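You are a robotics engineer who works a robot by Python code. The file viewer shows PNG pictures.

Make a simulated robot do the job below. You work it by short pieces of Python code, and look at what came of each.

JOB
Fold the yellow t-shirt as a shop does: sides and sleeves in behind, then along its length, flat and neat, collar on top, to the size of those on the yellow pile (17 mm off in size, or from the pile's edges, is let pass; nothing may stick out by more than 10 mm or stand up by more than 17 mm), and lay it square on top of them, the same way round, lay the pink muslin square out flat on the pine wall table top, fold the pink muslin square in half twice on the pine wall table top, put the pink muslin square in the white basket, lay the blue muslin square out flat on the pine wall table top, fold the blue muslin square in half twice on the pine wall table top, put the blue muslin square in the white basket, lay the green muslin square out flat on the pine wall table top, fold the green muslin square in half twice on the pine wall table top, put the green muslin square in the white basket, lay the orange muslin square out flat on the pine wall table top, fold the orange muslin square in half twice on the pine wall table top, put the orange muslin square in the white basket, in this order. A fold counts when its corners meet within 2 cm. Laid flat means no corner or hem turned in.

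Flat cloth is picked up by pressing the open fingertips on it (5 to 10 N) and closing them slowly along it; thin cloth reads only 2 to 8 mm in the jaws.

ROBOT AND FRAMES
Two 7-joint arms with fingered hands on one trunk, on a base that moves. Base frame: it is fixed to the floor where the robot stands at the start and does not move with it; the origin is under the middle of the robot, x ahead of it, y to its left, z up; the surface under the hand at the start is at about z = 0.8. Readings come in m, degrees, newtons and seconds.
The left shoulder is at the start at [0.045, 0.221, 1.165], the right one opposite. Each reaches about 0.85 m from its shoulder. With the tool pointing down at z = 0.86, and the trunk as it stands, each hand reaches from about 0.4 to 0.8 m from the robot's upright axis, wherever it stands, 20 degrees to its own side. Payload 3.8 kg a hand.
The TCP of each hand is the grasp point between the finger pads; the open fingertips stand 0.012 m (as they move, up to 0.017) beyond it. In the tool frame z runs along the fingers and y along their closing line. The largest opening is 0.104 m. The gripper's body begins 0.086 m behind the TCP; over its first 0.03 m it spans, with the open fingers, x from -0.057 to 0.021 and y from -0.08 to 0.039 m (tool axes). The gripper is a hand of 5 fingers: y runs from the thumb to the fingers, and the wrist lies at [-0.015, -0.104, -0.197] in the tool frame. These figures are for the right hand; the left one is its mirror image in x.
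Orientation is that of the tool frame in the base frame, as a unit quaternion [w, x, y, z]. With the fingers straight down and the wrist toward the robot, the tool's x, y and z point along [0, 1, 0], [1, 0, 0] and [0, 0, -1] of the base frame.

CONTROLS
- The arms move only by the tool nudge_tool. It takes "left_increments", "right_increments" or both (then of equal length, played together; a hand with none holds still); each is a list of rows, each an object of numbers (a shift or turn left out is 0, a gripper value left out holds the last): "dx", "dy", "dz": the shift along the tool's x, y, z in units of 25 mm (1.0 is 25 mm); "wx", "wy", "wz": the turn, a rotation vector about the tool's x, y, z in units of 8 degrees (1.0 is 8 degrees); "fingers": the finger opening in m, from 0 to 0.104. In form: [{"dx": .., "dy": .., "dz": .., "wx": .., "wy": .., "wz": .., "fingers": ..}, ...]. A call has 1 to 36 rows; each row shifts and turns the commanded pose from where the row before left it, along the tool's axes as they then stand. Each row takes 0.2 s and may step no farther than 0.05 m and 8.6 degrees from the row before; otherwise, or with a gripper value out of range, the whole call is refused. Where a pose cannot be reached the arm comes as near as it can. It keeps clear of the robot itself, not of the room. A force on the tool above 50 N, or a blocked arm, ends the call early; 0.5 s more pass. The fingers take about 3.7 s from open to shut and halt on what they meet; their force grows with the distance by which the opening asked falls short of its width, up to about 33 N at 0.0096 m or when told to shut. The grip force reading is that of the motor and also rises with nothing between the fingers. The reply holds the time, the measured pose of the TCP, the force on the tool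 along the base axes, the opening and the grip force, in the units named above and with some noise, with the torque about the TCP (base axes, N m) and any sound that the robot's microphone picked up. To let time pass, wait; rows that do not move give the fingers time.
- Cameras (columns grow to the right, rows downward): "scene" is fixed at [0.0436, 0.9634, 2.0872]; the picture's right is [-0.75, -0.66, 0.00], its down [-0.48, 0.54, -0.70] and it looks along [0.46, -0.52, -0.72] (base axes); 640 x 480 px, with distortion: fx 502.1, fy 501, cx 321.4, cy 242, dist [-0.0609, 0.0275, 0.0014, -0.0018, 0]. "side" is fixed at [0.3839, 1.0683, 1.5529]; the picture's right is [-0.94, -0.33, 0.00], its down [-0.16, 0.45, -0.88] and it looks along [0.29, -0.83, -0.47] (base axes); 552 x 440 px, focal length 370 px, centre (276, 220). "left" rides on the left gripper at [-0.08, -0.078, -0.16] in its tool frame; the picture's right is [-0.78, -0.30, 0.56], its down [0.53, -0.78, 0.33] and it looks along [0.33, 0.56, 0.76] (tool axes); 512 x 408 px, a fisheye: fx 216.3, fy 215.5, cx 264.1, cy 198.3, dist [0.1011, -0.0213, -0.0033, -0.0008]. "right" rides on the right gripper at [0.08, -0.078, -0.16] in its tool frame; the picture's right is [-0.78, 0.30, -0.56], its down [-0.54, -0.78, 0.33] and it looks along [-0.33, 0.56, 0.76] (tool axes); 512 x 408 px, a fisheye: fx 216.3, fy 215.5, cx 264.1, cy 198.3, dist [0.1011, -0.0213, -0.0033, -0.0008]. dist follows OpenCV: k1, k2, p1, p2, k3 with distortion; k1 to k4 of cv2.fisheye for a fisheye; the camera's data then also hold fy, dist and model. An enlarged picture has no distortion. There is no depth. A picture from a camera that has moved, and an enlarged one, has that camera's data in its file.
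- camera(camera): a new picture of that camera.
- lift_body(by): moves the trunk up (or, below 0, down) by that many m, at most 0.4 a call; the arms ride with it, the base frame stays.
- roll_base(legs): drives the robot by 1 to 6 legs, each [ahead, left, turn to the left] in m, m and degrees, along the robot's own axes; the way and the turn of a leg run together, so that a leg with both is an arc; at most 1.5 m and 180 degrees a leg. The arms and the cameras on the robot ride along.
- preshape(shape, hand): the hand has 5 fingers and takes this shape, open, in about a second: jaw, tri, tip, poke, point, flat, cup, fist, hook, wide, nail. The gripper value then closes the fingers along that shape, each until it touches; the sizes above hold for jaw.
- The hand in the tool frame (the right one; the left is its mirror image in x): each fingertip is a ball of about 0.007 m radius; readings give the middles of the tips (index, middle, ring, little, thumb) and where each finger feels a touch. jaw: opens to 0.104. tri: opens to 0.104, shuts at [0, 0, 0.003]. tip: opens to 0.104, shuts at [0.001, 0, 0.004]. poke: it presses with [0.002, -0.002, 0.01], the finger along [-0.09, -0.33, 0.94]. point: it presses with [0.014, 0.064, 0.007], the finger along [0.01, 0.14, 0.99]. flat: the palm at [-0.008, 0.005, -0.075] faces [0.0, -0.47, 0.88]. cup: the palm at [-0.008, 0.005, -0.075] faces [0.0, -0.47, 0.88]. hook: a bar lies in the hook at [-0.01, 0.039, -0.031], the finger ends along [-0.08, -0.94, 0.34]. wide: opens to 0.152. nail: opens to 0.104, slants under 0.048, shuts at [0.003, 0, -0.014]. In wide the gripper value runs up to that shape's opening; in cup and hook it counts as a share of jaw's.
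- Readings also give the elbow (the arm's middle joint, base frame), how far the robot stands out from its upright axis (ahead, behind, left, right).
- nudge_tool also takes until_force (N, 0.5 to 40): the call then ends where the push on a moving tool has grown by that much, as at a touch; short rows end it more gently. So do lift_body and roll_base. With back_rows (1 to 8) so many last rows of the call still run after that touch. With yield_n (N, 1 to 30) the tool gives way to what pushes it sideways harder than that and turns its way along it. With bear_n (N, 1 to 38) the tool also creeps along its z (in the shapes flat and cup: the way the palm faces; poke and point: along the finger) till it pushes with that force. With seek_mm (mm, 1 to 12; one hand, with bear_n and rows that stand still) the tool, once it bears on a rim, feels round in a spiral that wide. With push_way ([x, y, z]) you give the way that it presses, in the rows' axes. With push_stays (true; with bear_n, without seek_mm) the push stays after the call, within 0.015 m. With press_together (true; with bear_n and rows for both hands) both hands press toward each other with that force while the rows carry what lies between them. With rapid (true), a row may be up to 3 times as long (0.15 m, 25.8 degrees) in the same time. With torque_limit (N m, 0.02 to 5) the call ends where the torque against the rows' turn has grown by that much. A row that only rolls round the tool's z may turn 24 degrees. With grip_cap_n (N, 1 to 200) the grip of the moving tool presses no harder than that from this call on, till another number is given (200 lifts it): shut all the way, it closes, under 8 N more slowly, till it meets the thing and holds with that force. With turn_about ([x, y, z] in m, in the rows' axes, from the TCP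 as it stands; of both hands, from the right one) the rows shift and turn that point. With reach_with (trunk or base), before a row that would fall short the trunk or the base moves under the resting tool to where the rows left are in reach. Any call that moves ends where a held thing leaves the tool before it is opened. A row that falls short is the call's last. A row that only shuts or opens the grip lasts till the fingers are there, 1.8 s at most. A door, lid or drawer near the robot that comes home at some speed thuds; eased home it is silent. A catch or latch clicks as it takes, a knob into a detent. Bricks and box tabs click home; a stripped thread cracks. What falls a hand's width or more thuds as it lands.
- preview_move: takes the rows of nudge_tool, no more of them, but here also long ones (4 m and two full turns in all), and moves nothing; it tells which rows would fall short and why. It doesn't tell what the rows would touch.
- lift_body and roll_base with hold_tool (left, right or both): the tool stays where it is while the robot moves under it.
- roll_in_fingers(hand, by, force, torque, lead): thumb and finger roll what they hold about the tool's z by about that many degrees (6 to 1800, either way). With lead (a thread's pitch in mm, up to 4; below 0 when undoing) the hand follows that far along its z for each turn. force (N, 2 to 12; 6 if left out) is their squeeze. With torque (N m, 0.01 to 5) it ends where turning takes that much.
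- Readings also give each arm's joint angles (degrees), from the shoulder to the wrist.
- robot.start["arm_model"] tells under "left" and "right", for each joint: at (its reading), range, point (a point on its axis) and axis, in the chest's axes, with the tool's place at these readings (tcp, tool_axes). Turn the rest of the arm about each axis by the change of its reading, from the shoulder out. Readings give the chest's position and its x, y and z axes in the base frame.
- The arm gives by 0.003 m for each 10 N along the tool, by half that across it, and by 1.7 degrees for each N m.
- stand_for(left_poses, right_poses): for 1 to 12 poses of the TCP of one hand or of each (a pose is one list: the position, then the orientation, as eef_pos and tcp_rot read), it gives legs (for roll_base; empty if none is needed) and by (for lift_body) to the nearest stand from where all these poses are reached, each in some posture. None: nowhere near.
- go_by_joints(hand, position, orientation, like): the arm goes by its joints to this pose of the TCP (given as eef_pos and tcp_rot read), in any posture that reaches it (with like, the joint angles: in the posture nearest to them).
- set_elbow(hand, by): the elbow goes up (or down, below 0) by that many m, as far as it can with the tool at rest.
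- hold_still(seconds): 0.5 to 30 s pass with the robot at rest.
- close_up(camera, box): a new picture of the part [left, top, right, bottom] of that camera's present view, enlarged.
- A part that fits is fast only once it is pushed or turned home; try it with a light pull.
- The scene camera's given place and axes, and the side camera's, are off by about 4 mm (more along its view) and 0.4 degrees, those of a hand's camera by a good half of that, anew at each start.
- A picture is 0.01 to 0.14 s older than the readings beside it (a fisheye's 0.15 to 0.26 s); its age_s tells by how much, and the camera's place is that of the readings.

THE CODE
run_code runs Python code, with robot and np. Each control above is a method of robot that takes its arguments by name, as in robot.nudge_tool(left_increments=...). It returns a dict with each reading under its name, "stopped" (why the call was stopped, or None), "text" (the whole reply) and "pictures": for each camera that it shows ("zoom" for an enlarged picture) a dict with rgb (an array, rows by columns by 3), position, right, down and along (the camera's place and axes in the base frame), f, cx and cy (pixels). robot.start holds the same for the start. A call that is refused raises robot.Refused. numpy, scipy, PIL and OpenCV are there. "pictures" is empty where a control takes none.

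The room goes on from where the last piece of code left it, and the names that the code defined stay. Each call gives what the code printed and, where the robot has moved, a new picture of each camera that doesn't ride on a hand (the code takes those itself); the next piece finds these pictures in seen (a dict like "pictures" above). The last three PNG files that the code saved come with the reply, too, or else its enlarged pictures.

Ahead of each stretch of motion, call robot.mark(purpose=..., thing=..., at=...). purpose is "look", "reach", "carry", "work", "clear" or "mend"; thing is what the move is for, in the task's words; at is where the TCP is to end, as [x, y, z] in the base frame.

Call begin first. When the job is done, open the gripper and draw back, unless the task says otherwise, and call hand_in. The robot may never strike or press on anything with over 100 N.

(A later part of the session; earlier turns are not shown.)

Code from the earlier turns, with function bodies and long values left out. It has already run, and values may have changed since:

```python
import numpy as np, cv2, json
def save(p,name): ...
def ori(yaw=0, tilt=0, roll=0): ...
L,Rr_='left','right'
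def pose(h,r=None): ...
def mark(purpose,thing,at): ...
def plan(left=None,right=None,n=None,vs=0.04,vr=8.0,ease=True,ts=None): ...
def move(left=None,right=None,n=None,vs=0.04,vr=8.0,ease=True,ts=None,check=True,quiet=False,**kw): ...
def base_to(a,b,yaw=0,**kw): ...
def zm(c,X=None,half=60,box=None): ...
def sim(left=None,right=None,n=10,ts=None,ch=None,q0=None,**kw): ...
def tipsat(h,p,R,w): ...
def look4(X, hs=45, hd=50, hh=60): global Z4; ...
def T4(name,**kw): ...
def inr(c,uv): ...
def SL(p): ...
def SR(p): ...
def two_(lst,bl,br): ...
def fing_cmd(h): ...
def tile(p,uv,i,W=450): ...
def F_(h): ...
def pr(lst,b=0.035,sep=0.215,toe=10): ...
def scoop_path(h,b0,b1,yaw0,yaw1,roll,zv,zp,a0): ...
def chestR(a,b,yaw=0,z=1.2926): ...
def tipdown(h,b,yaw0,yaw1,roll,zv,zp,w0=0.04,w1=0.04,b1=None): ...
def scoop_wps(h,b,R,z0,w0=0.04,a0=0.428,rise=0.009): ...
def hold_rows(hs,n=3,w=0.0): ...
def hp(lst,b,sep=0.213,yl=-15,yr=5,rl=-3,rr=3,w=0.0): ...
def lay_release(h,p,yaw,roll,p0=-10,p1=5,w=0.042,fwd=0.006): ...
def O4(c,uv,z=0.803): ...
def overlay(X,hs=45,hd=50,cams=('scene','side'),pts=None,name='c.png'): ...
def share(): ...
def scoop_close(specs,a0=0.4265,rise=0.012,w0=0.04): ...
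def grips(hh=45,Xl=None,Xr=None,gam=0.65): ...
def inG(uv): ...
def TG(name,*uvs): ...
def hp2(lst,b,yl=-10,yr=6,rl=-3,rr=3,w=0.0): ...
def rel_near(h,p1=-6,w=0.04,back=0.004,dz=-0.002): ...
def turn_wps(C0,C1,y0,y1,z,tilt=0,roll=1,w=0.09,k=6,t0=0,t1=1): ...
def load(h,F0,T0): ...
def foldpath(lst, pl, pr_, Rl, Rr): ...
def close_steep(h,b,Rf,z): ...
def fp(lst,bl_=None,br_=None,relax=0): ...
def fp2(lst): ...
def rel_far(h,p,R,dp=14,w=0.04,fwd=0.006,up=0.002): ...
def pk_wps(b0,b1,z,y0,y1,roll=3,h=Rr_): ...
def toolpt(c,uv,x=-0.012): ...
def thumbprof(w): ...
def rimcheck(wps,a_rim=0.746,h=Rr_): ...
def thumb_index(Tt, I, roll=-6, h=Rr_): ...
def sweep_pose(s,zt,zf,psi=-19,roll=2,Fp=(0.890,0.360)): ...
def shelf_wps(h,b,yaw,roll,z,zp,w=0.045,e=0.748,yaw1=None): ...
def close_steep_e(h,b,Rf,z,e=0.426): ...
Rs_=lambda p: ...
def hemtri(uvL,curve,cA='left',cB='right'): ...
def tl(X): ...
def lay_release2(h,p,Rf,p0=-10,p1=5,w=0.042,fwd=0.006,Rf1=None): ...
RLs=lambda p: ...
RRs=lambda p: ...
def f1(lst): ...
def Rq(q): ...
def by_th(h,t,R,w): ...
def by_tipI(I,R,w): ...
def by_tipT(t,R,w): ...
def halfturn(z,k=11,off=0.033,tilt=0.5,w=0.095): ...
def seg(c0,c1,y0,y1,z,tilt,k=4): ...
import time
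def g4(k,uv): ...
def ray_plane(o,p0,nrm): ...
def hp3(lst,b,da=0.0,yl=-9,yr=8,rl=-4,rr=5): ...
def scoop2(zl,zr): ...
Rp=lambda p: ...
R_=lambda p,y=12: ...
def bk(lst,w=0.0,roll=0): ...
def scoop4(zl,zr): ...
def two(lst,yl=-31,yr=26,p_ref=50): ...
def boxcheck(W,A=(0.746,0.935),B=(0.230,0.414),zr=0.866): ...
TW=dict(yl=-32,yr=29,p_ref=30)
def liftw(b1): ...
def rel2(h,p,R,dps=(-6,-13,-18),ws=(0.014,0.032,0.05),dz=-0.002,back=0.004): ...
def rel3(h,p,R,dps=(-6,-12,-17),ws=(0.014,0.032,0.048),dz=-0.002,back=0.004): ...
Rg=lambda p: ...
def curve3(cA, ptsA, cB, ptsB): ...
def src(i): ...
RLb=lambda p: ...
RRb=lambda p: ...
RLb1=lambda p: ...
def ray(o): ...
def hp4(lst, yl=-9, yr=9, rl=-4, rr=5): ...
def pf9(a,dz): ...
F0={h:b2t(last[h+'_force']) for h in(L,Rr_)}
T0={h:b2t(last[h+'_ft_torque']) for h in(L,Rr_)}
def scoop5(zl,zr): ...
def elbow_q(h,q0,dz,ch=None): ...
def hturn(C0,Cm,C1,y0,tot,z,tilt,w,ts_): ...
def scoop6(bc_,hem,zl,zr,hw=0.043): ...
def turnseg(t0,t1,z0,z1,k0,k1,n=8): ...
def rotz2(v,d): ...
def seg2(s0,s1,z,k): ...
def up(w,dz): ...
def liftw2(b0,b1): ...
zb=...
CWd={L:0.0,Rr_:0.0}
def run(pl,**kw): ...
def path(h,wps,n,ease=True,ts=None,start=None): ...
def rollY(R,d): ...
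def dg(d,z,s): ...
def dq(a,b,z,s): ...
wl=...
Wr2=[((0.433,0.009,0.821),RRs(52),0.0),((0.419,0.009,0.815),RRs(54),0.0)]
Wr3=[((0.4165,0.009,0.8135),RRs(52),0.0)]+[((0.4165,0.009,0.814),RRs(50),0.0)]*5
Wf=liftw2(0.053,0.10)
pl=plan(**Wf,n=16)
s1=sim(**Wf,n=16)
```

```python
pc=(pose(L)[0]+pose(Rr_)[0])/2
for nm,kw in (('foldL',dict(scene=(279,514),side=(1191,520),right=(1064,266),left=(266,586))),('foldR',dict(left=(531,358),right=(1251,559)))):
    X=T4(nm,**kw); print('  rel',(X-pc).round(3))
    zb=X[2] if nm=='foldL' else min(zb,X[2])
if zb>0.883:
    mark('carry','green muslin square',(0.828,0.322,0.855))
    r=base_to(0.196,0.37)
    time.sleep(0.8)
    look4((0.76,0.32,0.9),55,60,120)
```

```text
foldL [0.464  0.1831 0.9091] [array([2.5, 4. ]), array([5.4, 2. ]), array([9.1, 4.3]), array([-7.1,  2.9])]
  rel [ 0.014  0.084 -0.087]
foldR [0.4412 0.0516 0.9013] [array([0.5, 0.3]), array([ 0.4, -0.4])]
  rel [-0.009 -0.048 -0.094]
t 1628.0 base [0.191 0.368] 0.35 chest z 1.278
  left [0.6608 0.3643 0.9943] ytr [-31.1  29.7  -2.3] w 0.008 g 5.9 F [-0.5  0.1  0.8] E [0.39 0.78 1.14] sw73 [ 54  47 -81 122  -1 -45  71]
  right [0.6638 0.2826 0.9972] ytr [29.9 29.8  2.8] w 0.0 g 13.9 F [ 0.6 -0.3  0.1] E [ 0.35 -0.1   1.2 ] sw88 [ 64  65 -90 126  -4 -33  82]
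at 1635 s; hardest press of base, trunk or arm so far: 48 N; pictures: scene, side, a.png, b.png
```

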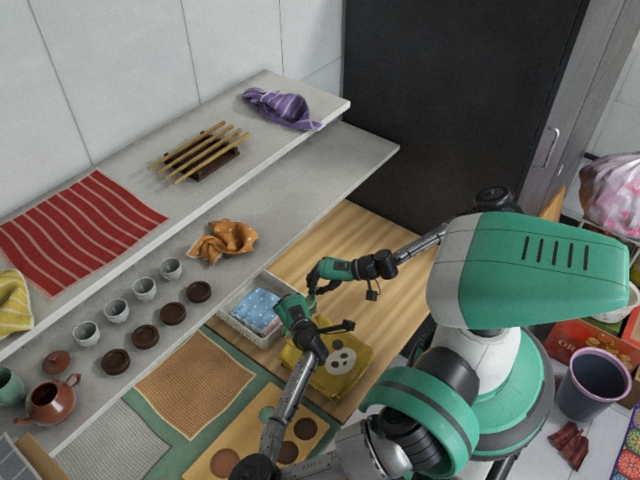

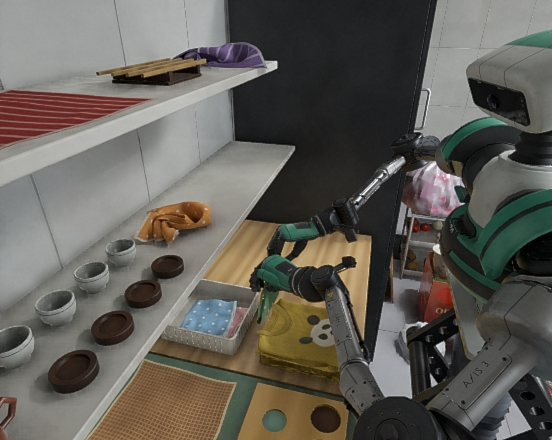

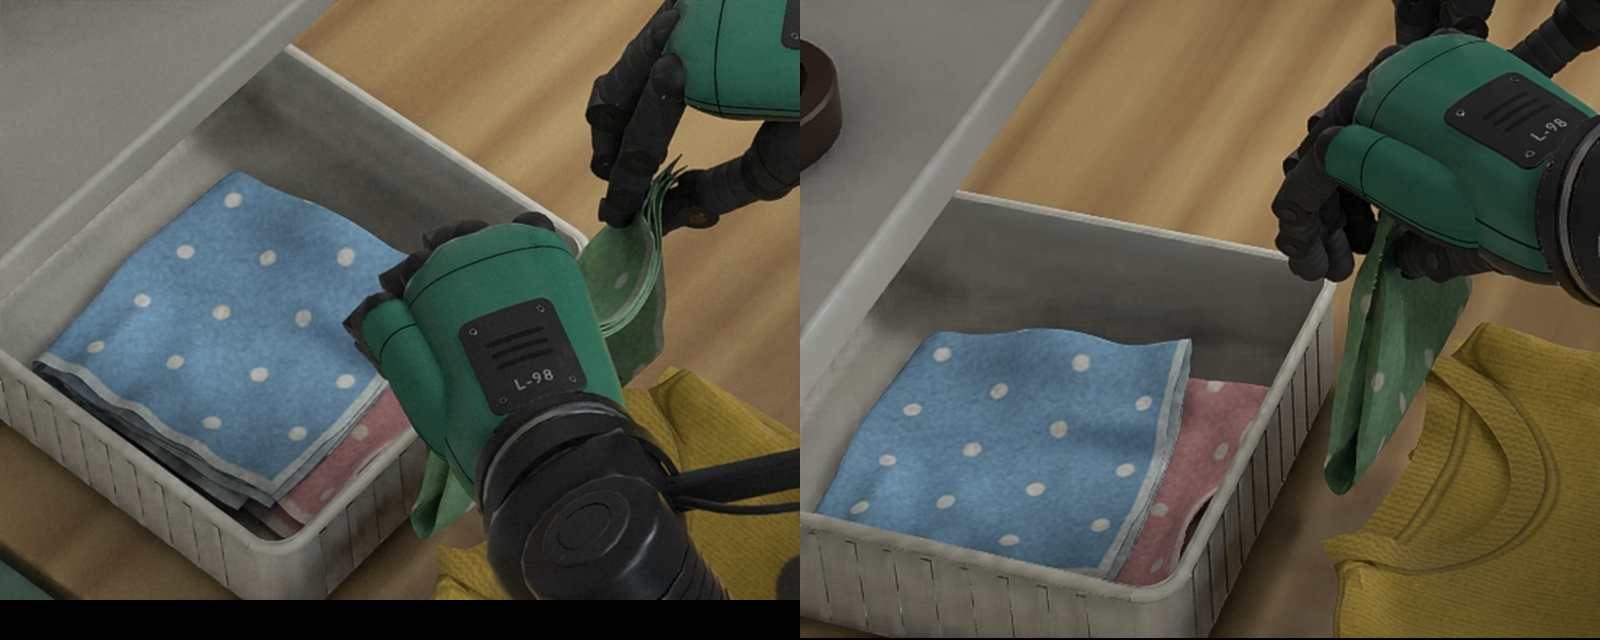

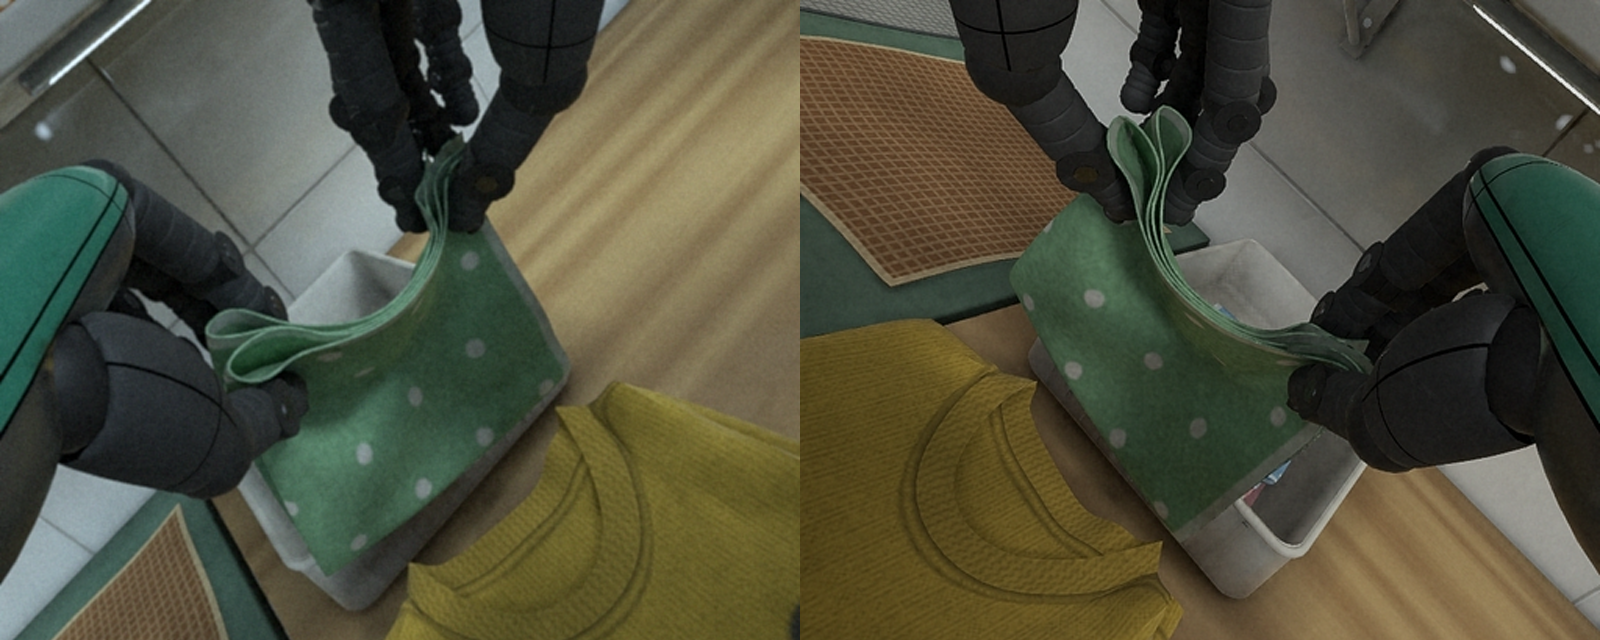

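```python
def two2(lst,da=0.0,**kw):
    W=two(lst,**kw)
    W['left']=[(p+np.array([-da,0,0]),R,w) for p,R,w in W['left']]; W['right']=[(p+np.array([da,0,0]),R,w) for p,R,w in W['right']]
    return W
lstI=[(0.74,0.316,0.985,33,0.083),(0.80,0.313,0.963,35,0.081),(0.86,0.312,0.94,36,0.079),(0.888,0.312,0.917,36,0.078),(0.874,0.315,0.898,35,0.078)]
W=two2(lstI,0.003,**TW)
s2=sim(**W,n=22); print({k:v for k,v in s2[2].items() if v[0]<0.05})
if min(v[0] for v in s2[2].values())>0.01:
    r=move(**W,n=20,ts=[0.25,0.46,0.66,0.84,1])
    time.sleep(0.3)
    look4((0.88,0.325,0.84),50,55,110)
```

```text
err {'left': 0.0002, 'right': 0.0002} arm-arm (0.046, 'cam', 'cam', 20) {('left', 'shelf'): (0.018, 'palm', 7), ('right', 'shelf'): (0.013, 'palm', 7)}
   left [ 55.  15. -74.  53. -10.  -6.  69.] sw67 E [0.45 0.64 1.11]
   right [ 54.  29. -73.  60. -20.  -1.  84.] sw75 E [0.44 0.03 1.12]
{('left', 'shelf'): (0.018, 'palm', 7), ('right', 'shelf'): (0.013, 'palm', 7)}
t 1641.5 base [0.191 0.367] 0.35 chest z 1.277
  left [0.8682 0.3505 0.8968] ytr [-31.9  34.3   0.7] w 0.0028 g 6.1 F [-0.5  0.   0.9] E [0.45 0.64 1.11] sw66 [ 54  15 -73  54  -8  -7  66]
  right [0.8771 0.2748 0.8996] ytr [29.1 34.6  0.5] w 0.0 g 13.4 F [ 0.5 -0.6  0.3] E [0.43 0.03 1.12] sw74 [ 54  29 -73  60 -17  -2  81]
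at 1642 s; hardest press of base, trunk or arm so far: 48 N; pictures: scene, side, a.png, b.png
```

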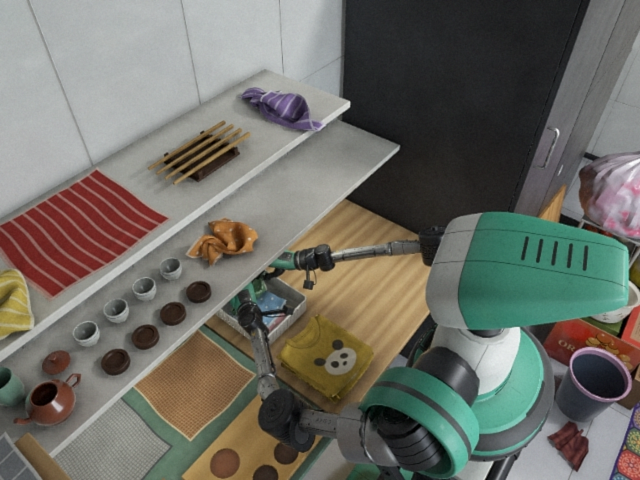

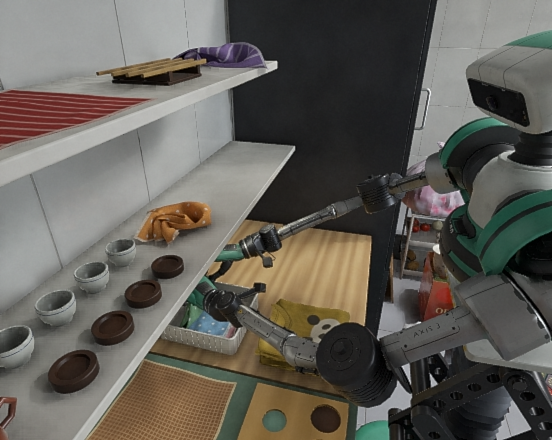

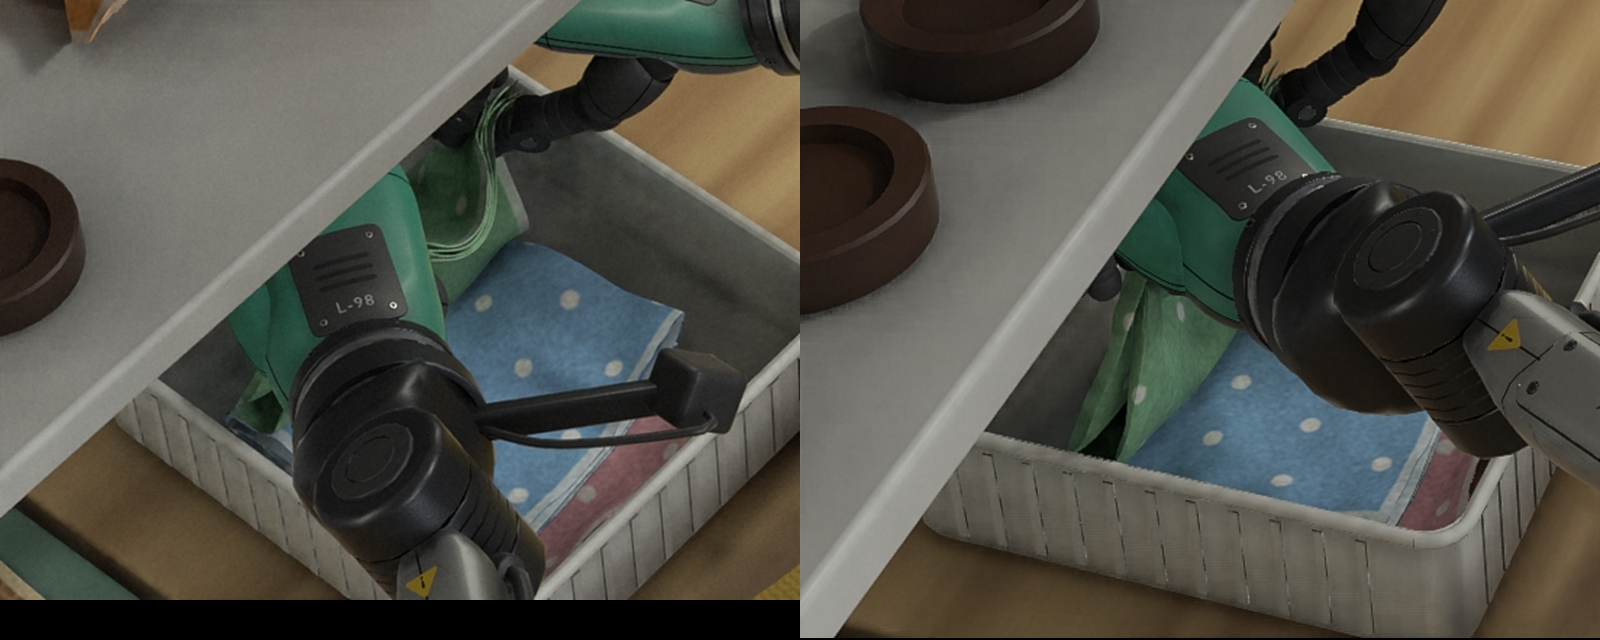

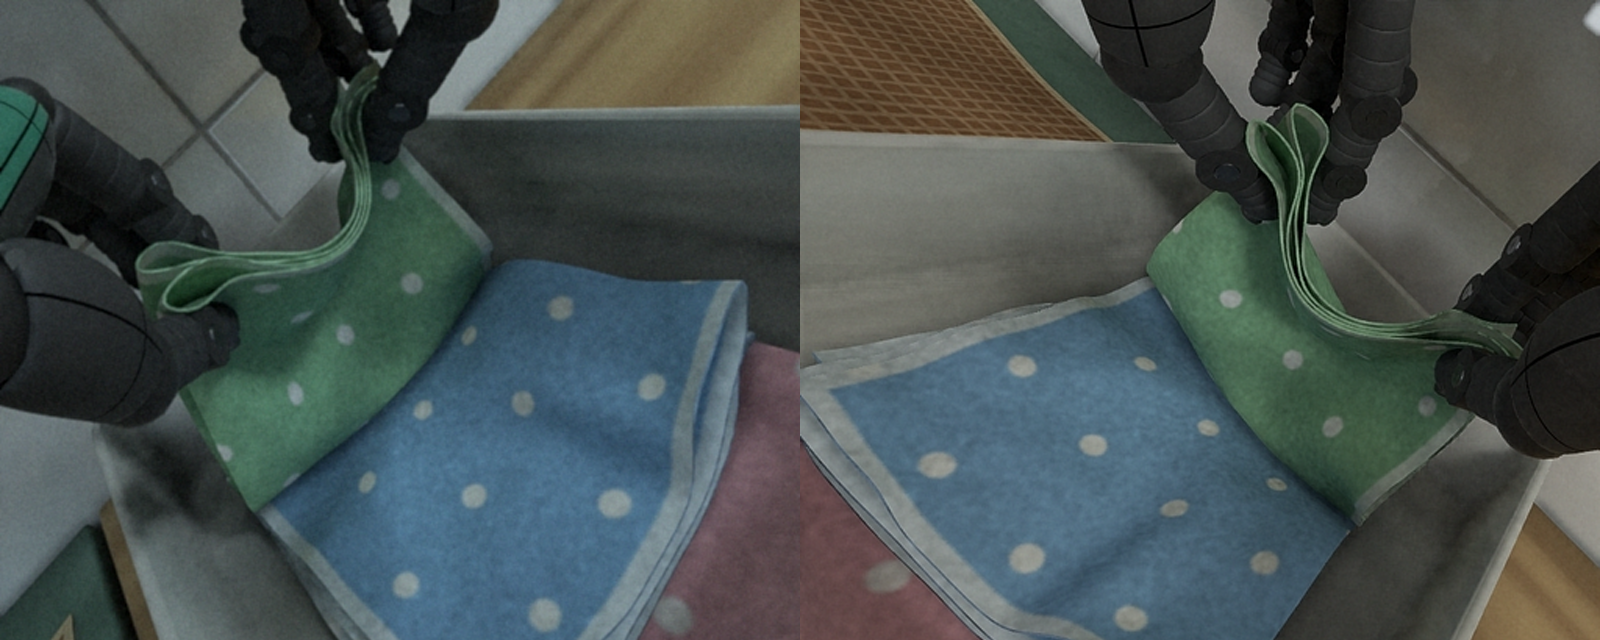

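```python
T4('foldL',left=(254,513),right=(1147,268)); T4('foldR',left=(491,254),right=(1358,525))
W=two2([(0.851,0.319,0.878,33,0.078),(0.835,0.321,0.865,31,0.078),(0.822,0.322,0.854,29,0.078)],0.002,**TW)
Wr_={h:W[h]+rel3(h,*W[h][-1][:2]) for h in W}
rimcheck(Wr_['right'][-4:]); rimcheck(Wr_['left'][-4:],h=L); boxcheck(Wr_,B=(0.229,0.417))
for h in Wr_: print(tipsat(h,*Wr_[h][-1]).tolist())
s2=sim(**Wr_,n=14); print({k:v for k,v in s2[2].items() if v[0]<0.05})
```

```text
foldL [0.8735 0.388  0.8279] [array([1.1, 1. ]), array([ 1. , -0.9])]
foldR [0.8658 0.2622 0.8276] [array([2.2, 1.2]), array([ 1.6, -2.1])]
[0.824 0.283 0.855] p29 rim 0.030 shelf 0.107 pile 0.032
[0.818 0.28  0.851] p23 rim 0.026 shelf 0.091 pile 0.040
[0.809 0.276 0.85 ] p17 rim 0.016 shelf 0.074 pile 0.050
[0.8   0.272 0.85 ] p12 rim 0.006 shelf 0.061 pile 0.052
[0.818 0.359 0.852] p29 rim 0.025 shelf 0.110 pile 0.028
[0.813 0.362 0.848] p23 rim 0.021 shelf 0.094 pile 0.036
[0.803 0.367 0.847] p17 rim 0.011 shelf 0.077 pile 0.046
[0.794 0.371 0.847] p12 rim 0.002 shelf 0.064 pile 0.048
[0.853 0.28  0.879]  left 0.027(3) right 0.022(3)
[0.837 0.282 0.866]  left 0.016(3) right 0.012(3)
[0.824 0.283 0.855]  left 0.010(3) right 0.007(3)
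[0.818 0.28  0.851]  left 0.010(3) right 0.008(3)
[0.809 0.276 0.85 ]  left 0.011(3) right 0.009(3)
[0.8   0.272 0.85 ]  left 0.013(3) right 0.009(3)
[[0.818, 0.35, 0.85], [0.827, 0.364, 0.849], [0.836, 0.379, 0.853], [0.841, 0.394, 0.867], [0.768, 0.387, 0.839]]
[[0.824, 0.292, 0.853], [0.832, 0.277, 0.852], [0.841, 0.262, 0.855], [0.845, 0.246, 0.869], [0.772, 0.257, 0.842]]
err {'left': 0.0002, 'right': 0.0002} arm-arm (0.036, 'cam', 'cam', 13) {('left', 'basket'): (0.014, 'knuck', 11), ('left', 'pile'): (0.03, 'flange', 6), ('right', 'basket'): (0.016, 'knuck', 12)}
   left [  77.   19. -114.   66.   37.  -16.   63.] sw106 E [0.48 0.66 1.19]
   right [  84.   29. -125.   72.   22.   -9.   86.] sw119 E [0.48 0.03 1.22]
{('left', 'basket'): (0.014, 'knuck', 11), ('left', 'pile'): (0.03, 'flange', 6), ('right', 'basket'): (0.016, 'knuck', 12), ('right', 'pile'): (0.045, 'flange', 6)}
at 1642 s; hardest press of base, trunk or arm so far: 48 N; pictures: none, as the robot has not moved
```

```python
lstI=[(0.884,0.314,0.915,36,0.078),(0.907,0.314,0.917,38,0.078),(0.909,0.314,0.903,38,0.078),(0.887,0.316,0.897,37,0.078),(0.866,0.318,0.889,35,0.078)]
W=two2(lstI,0.001,**TW); boxcheck(W,A=(0.742,0.932),B=(0.229,0.417)); rimcheck(W['right'])
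s2=sim(**W,n=14); print({k:v for k,v in s2[2].items() if v[0]<0.05})
if min(list(v[0] for v in s2[2].values())+[1])>0.01 and max(s2[0].values())<0.001:
    r=move(**W,n=14,ts=[0.18,0.45,0.62,0.81,1])
    time.sleep(0.3)
    look4((0.88,0.325,0.84),50,55,110)
```

```text
[0.885 0.275 0.916]  left 0.054(2) right 0.052(2)
[0.908 0.275 0.918]  left 0.047(1) right 0.045(4)
[0.91  0.275 0.904]  left 0.032(1) right 0.031(1)
[0.888 0.277 0.898]  left 0.038(2) right 0.036(2)
[0.867 0.279 0.89 ]  left 0.038(3) right 0.032(2)
[0.885 0.275 0.916] p35 rim 0.094 shelf 0.050 pile 0.095
[0.908 0.275 0.918] p37 rim 0.098 shelf 0.050 pile 0.103
[0.91  0.275 0.904] p37 rim 0.085 shelf 0.064 pile 0.094
[0.888 0.277 0.898] p36 rim 0.074 shelf 0.070 pile 0.078
[0.867 0.279 0.89 ] p34 rim 0.068 shelf 0.077 pile 0.066
err {'left': 0.0001, 'right': 0.0002} arm-arm (0.046, 'cam', 'cam', 13) {}
   left [ 52.  15. -71.  54.  -9.  -6.  64.] sw64 E [0.44 0.64 1.1 ]
   right [ 52.  29. -71.  62. -18.  -2.  79.] sw72 E [0.43 0.03 1.11]
{}
t 1644.9 base [0.191 0.367] 0.35 chest z 1.277
  left [0.8625 0.3551 0.8865] ytr [-32.2  34.4   0.6] w 0.0018 g 6.7 F [-0.5 -0.1  0.9] E [0.44 0.64 1.1 ] sw63 [ 52  15 -70  54  -8  -5  62]
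  right [0.8662 0.2789 0.8906] ytr [28.9 34.5  0.5] w 0.0 g 13.8 F [ 0.4 -0.5  0.3] E [0.43 0.03 1.11] sw72 [ 51  30 -71  62 -17  -3  78]
at 1645 s; hardest press of base, trunk or arm so far: 48 N; pictures: scene, side, a.png, b.png
```

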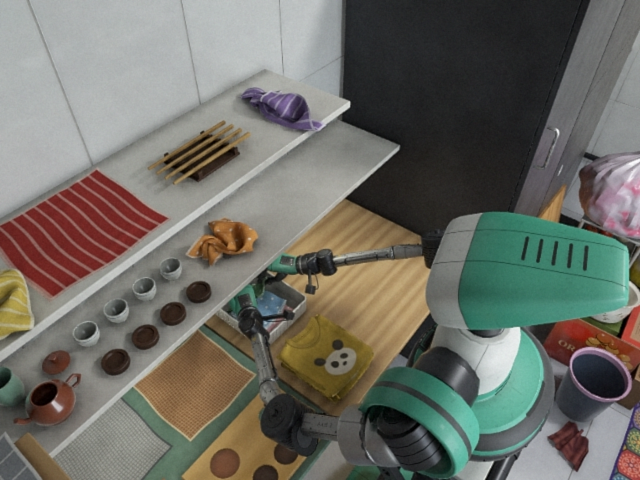

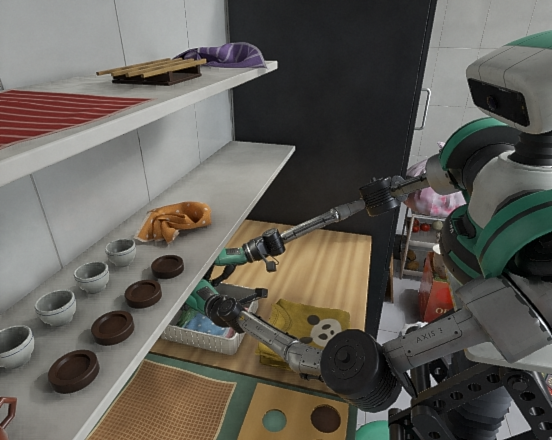

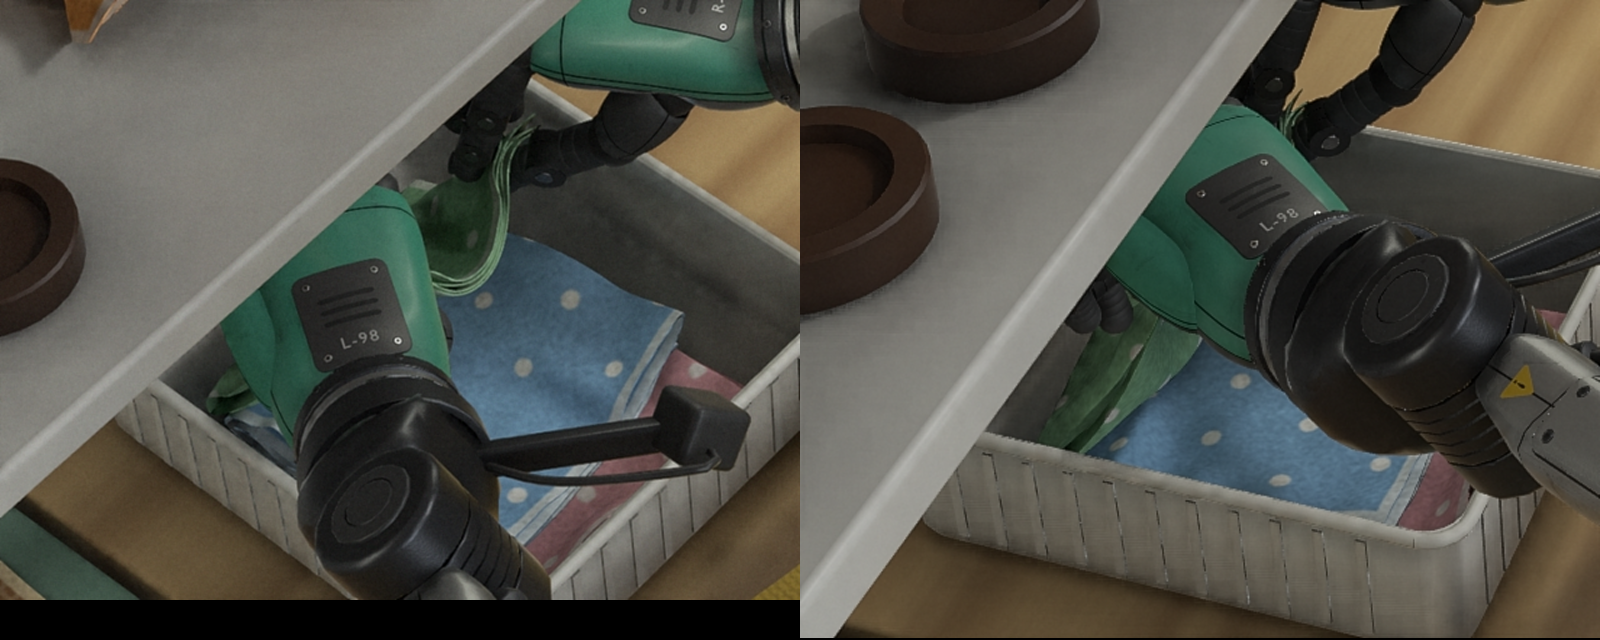

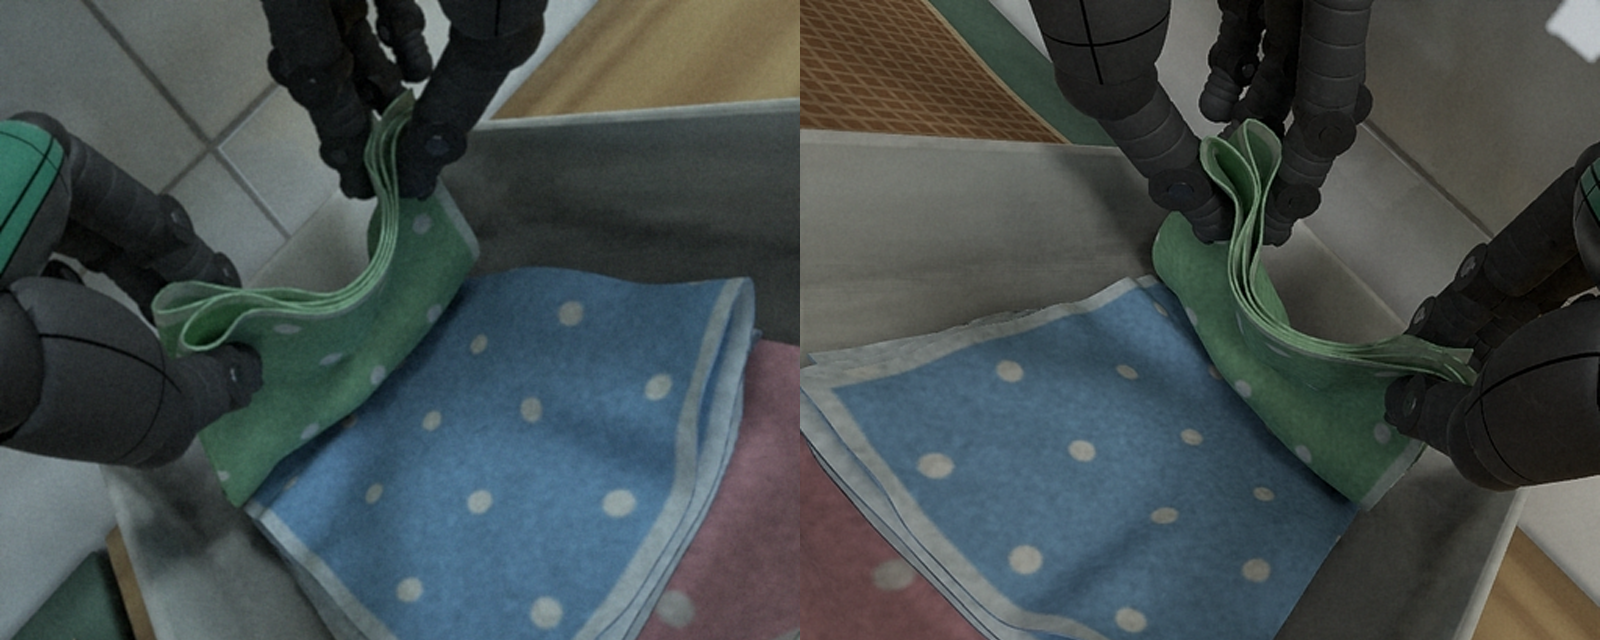

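```python
T4('foldL',left=(236,505),right=(1153,258)); T4('foldR',left=(479,252),right=(1367,508))
W=two2([(0.85,0.32,0.874,33,0.079),(0.837,0.321,0.862,31,0.079),(0.827,0.322,0.853,29,0.079)],0.0,**TW)
Wr_={h:W[h]+rel3(h,*W[h][-1][:2]) for h in W}
rimcheck(Wr_['right'][-2:]); rimcheck(Wr_['left'][-2:],h=L); boxcheck(Wr_,B=(0.229,0.417))
s2=sim(**Wr_,n=14); print({k:v for k,v in s2[2].items() if v[0]<0.05})
if s2[1][0]>0.004:
    r=move(**W,n=7)
    time.sleep(0.3)
    look4((0.84,0.325,0.83),50,55,110)
```

```text
foldL [0.8855 0.3893 0.833 ] [array([-0.2, -0.2]), array([-0.2,  0.2])]
foldR [0.8738 0.2627 0.8343] [array([-0.1, -0.1]), array([-0.1,  0.1])]
[0.812 0.275 0.849] p17 rim 0.019 shelf 0.074 pile 0.050
[0.803 0.271 0.849] p12 rim 0.009 shelf 0.060 pile 0.055
[0.81  0.367 0.846] p17 rim 0.017 shelf 0.075 pile 0.047
[0.801 0.372 0.846] p12 rim 0.009 shelf 0.061 pile 0.054
[0.85  0.28  0.875]  left 0.024(3) right 0.018(3)
[0.837 0.282 0.863]  left 0.014(3) right 0.009(3)
[0.827 0.283 0.854]  left 0.009(3) right 0.006(3)
[0.821 0.28  0.85 ]  left 0.010(3) right 0.007(3)
[0.812 0.275 0.849]  left 0.011(3) right 0.008(3)
[0.803 0.271 0.849]  left 0.012(3) right 0.009(3)
err {'left': 0.0002, 'right': 0.0002} arm-arm (0.037, 'cam', 'cam', 13) {('left', 'basket'): (0.013, 'knuck', 11), ('left', 'pile'): (0.033, 'flange', 5), ('right', 'basket'): (0.015, 'knuck', 12)}
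   left [  78.   18. -116.   64.   40.  -14.   62.] sw108 E [0.49 0.65 1.19]
   right [  84.   29. -125.   71.   23.   -8.   85.] sw119 E [0.48 0.03 1.22]
{('left', 'basket'): (0.013, 'knuck', 11), ('left', 'pile'): (0.033, 'flange', 5), ('right', 'basket'): (0.015, 'knuck', 12), ('right', 'pile'): (0.046, 'flange', 5)}
t 1646.9 base [0.191 0.367] 0.35 chest z 1.278
  left [0.8259 0.3597 0.8509] ytr [-31.9  28.9  -2.5] w 0.0014 g 6.0 F [-0.6 -0.1  0.8] E [0.44 0.66 1.1 ] sw71 [ 52  19 -78  60  -5  -9  69]
  right [0.8272 0.2821 0.8533] ytr [29.  29.1  3.4] w 0.0 g 13.7 F [ 0.5 -0.6  0.1] E [0.42 0.02 1.11] sw78 [ 51  32 -78  67 -12  -6  80]
at 1647 s; hardest press of base, trunk or arm so far: 48 N; pictures: scene, side, a.png, b.png
```

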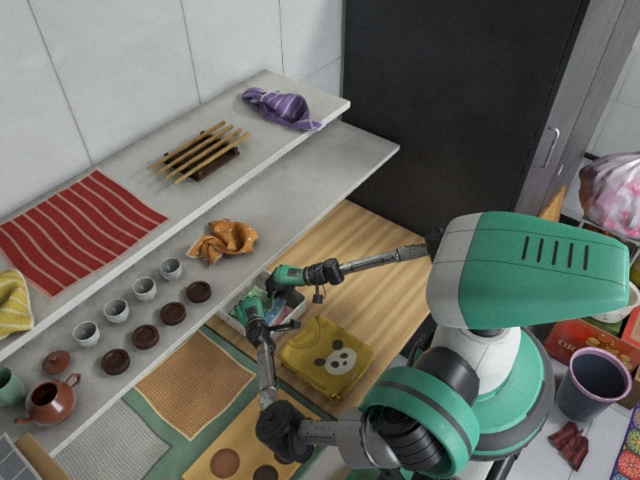

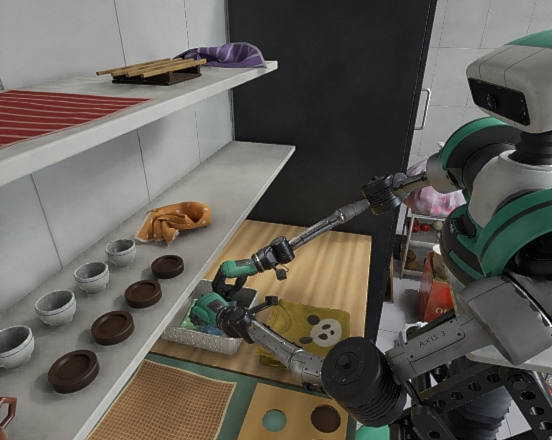

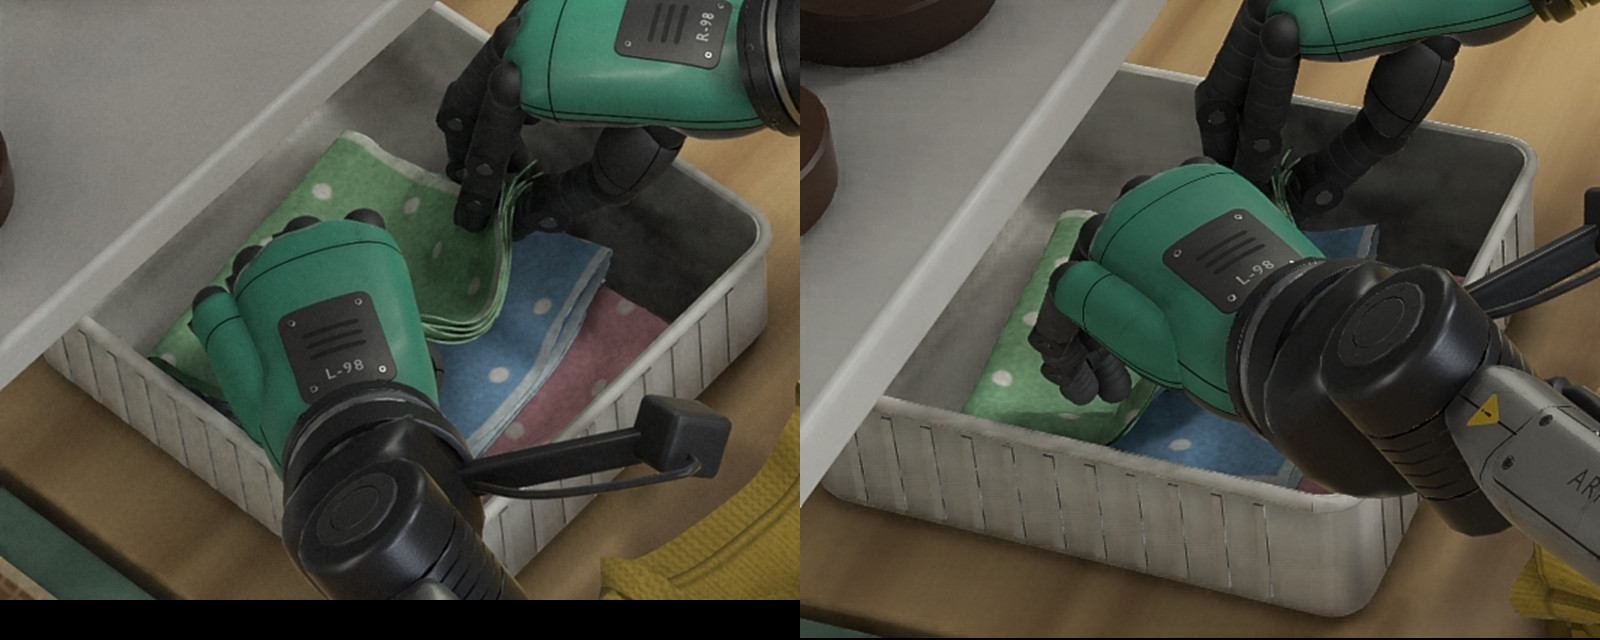

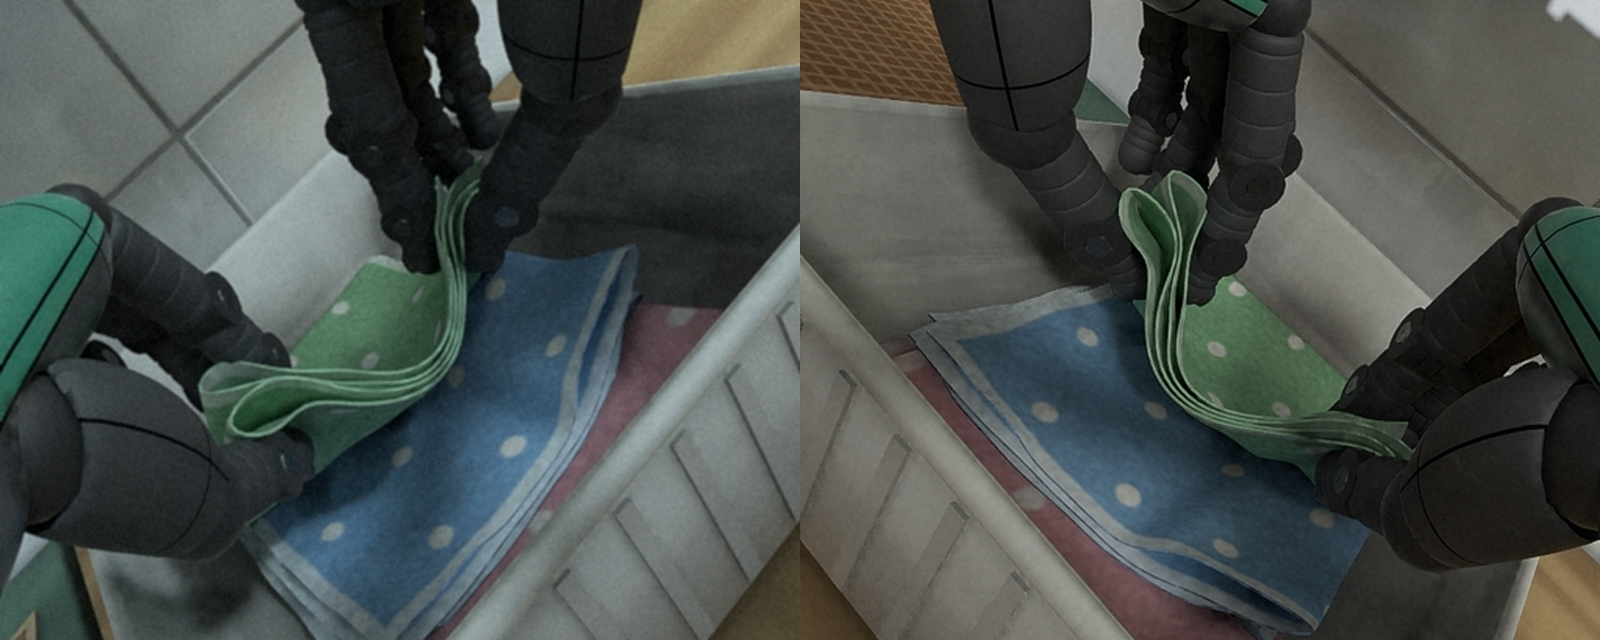

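```python
T4('far R',scene=(349,132),side=(1060,212),left=(370,258))
mark('clear','green muslin square',Wr_['right'][-1][0])
r=move(**{h:Wr_[h][3:] for h in W},n=10,ease=False)
time.sleep(0.5)
look4((0.82,0.325,0.83),50,55,110)
```

```text
far R [0.9296 0.2643 0.8142] [array([ 0.5, -4.1]), array([2.1, 1.2]), array([-1.,  2.])]
t 1649.4 base [0.191 0.367] 0.35 chest z 1.278
  left [0.8012 0.3713 0.8459] ytr [-31.8  12.5  -2.7] w 0.0444 g 0.1 F [0.  0.1 0.9] E [0.49 0.65 1.2 ] sw109 [  78   18 -117   64   37  -13   66]
  right [0.8025 0.2716 0.849 ] ytr [28.9 12.   3.6] w 0.0462 g 0.0 F [ 0.4 -0.2  0. ] E [0.48 0.03 1.23] sw120 [  85   28 -127   71   19   -8   91]
at 1649 s; hardest press of base, trunk or arm so far: 48 N; pictures: scene, side, a.png, b.png
```

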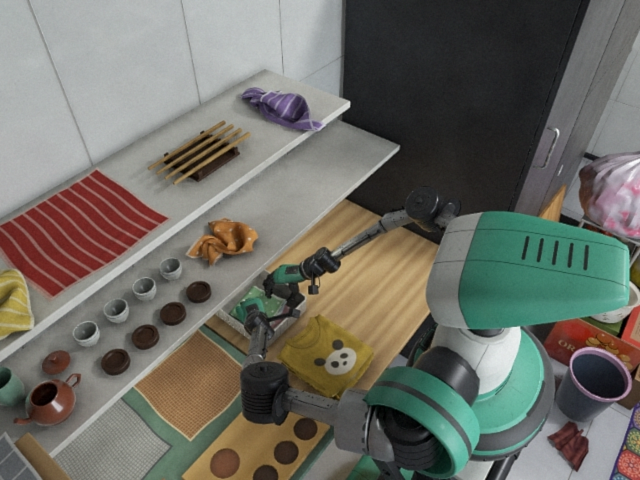

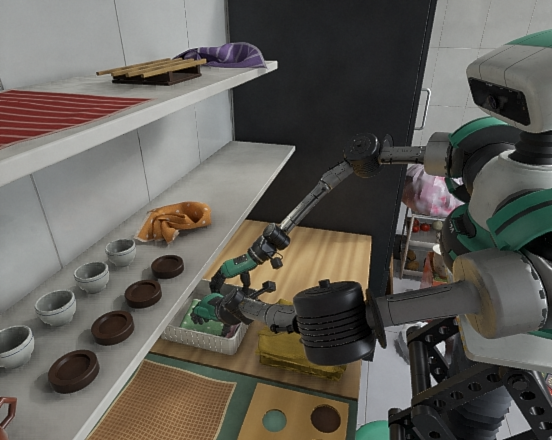

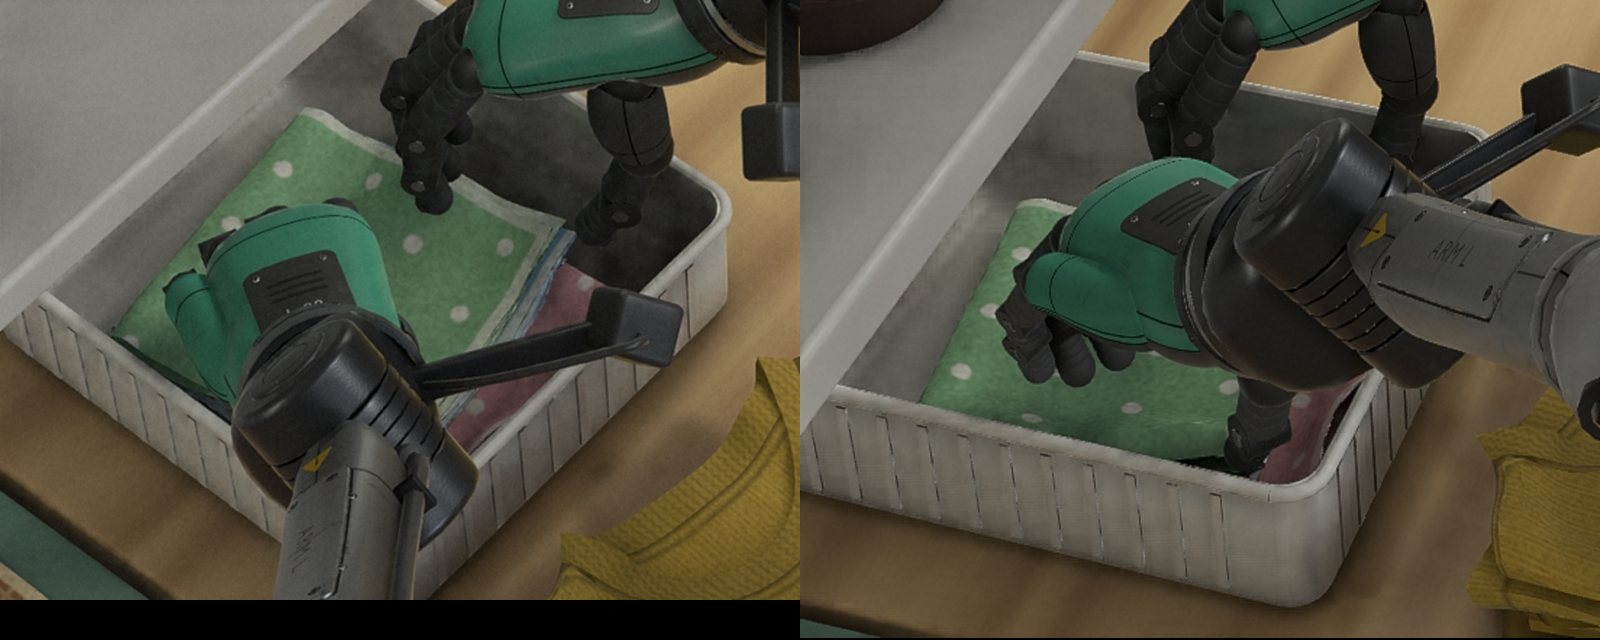

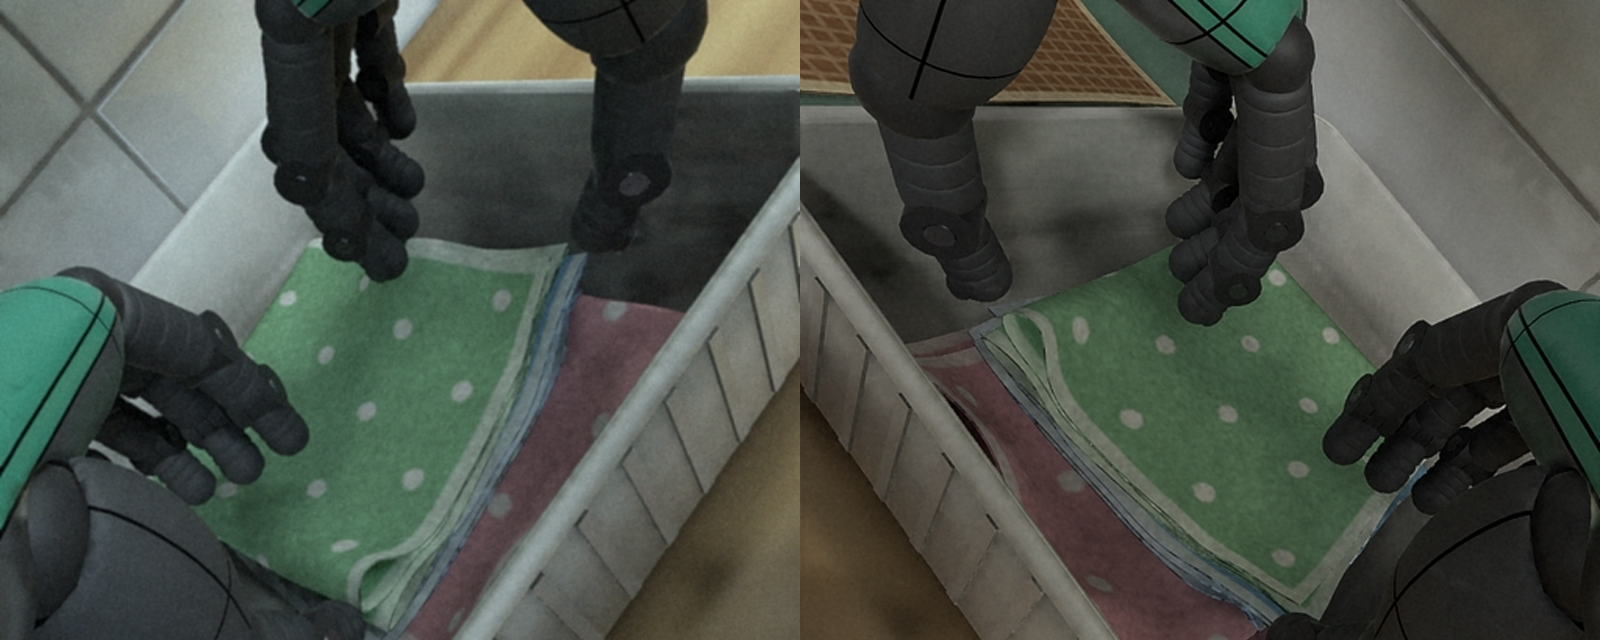

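```python
Wl=[((0.803,0.373,0.88),ori(-31,17,-2),0.048),((0.775,0.385,0.925),ori(-28,26,-1),0.046),((0.68,0.40,0.965),ori(-22,28,0),0.044),((0.62,0.41,1.02),ori(-16,22,0),0.042)]
Wr=[((0.805,0.272,0.883),ori(28,17,3),0.046),((0.775,0.26,0.925),ori(26,28,2),0.046),((0.69,0.225,0.945),ori(22,38,1),0.046),((0.62,0.20,0.95),ori(20,45,0),0.046)]
s=sim(left=Wl,right=Wr,n=16); print({k:v for k,v in s[2].items() if v[0]<0.05})
mark('clear','green muslin square',Wl[-1][0])
r=move(left=Wl,right=Wr,n=15)
look4((0.84,0.325,0.83),40,44,50)
p=zm('scene',(0.89,0.39,1.16),52); q=zm('side',(0.89,0.39,1.16),56)
save(np.hstack([cv2.resize(x['rgb'],(900,700),interpolation=cv2.INTER_CUBIC) for x in (p,q)]),'c.png')
```

```text
err {'left': 0, 'right': 0} arm-arm (0.039, 'cam', 'cam', 0) {('left', 'basket'): (0.031, 'knuck', 0), ('right', 'basket'): (0.032, 'knuck', 0)}
   left [ 65.  50. -88. 134.   7. -70.  80.] sw78 E [0.4  0.79 1.18]
   right [ 41.  74. -91. 126. -62. -47. 123.] sw98 E [ 0.29 -0.13  1.19]
{('left', 'shelf'): (0.048, 'palm', 6), ('left', 'basket'): (0.031, 'knuck', 0), ('right', 'basket'): (0.032, 'knuck', 0)}
t 1652.8 base [0.191 0.367] 0.35 chest z 1.278
  left [0.6191 0.4101 1.021 ] ytr [-16.1  21.9   0.3] w 0.0416 g 0.2 F [-0.2  0.2  0.8] E [0.4  0.79 1.19] sw80 [ 68  50 -91 135   8 -71  81]
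  right [0.62   0.1993 0.9516] ytr [20.3 44.6 -0.1] w 0.0465 g 0.0 F [ 0.4 -0.5  0.3] E [ 0.28 -0.13  1.2 ] sw98 [ 41  75 -90 126 -62 -46 123]
at 1653 s; hardest press of base, trunk or arm so far: 48 N; pictures: scene, side, a.png, b.png, c.png
```

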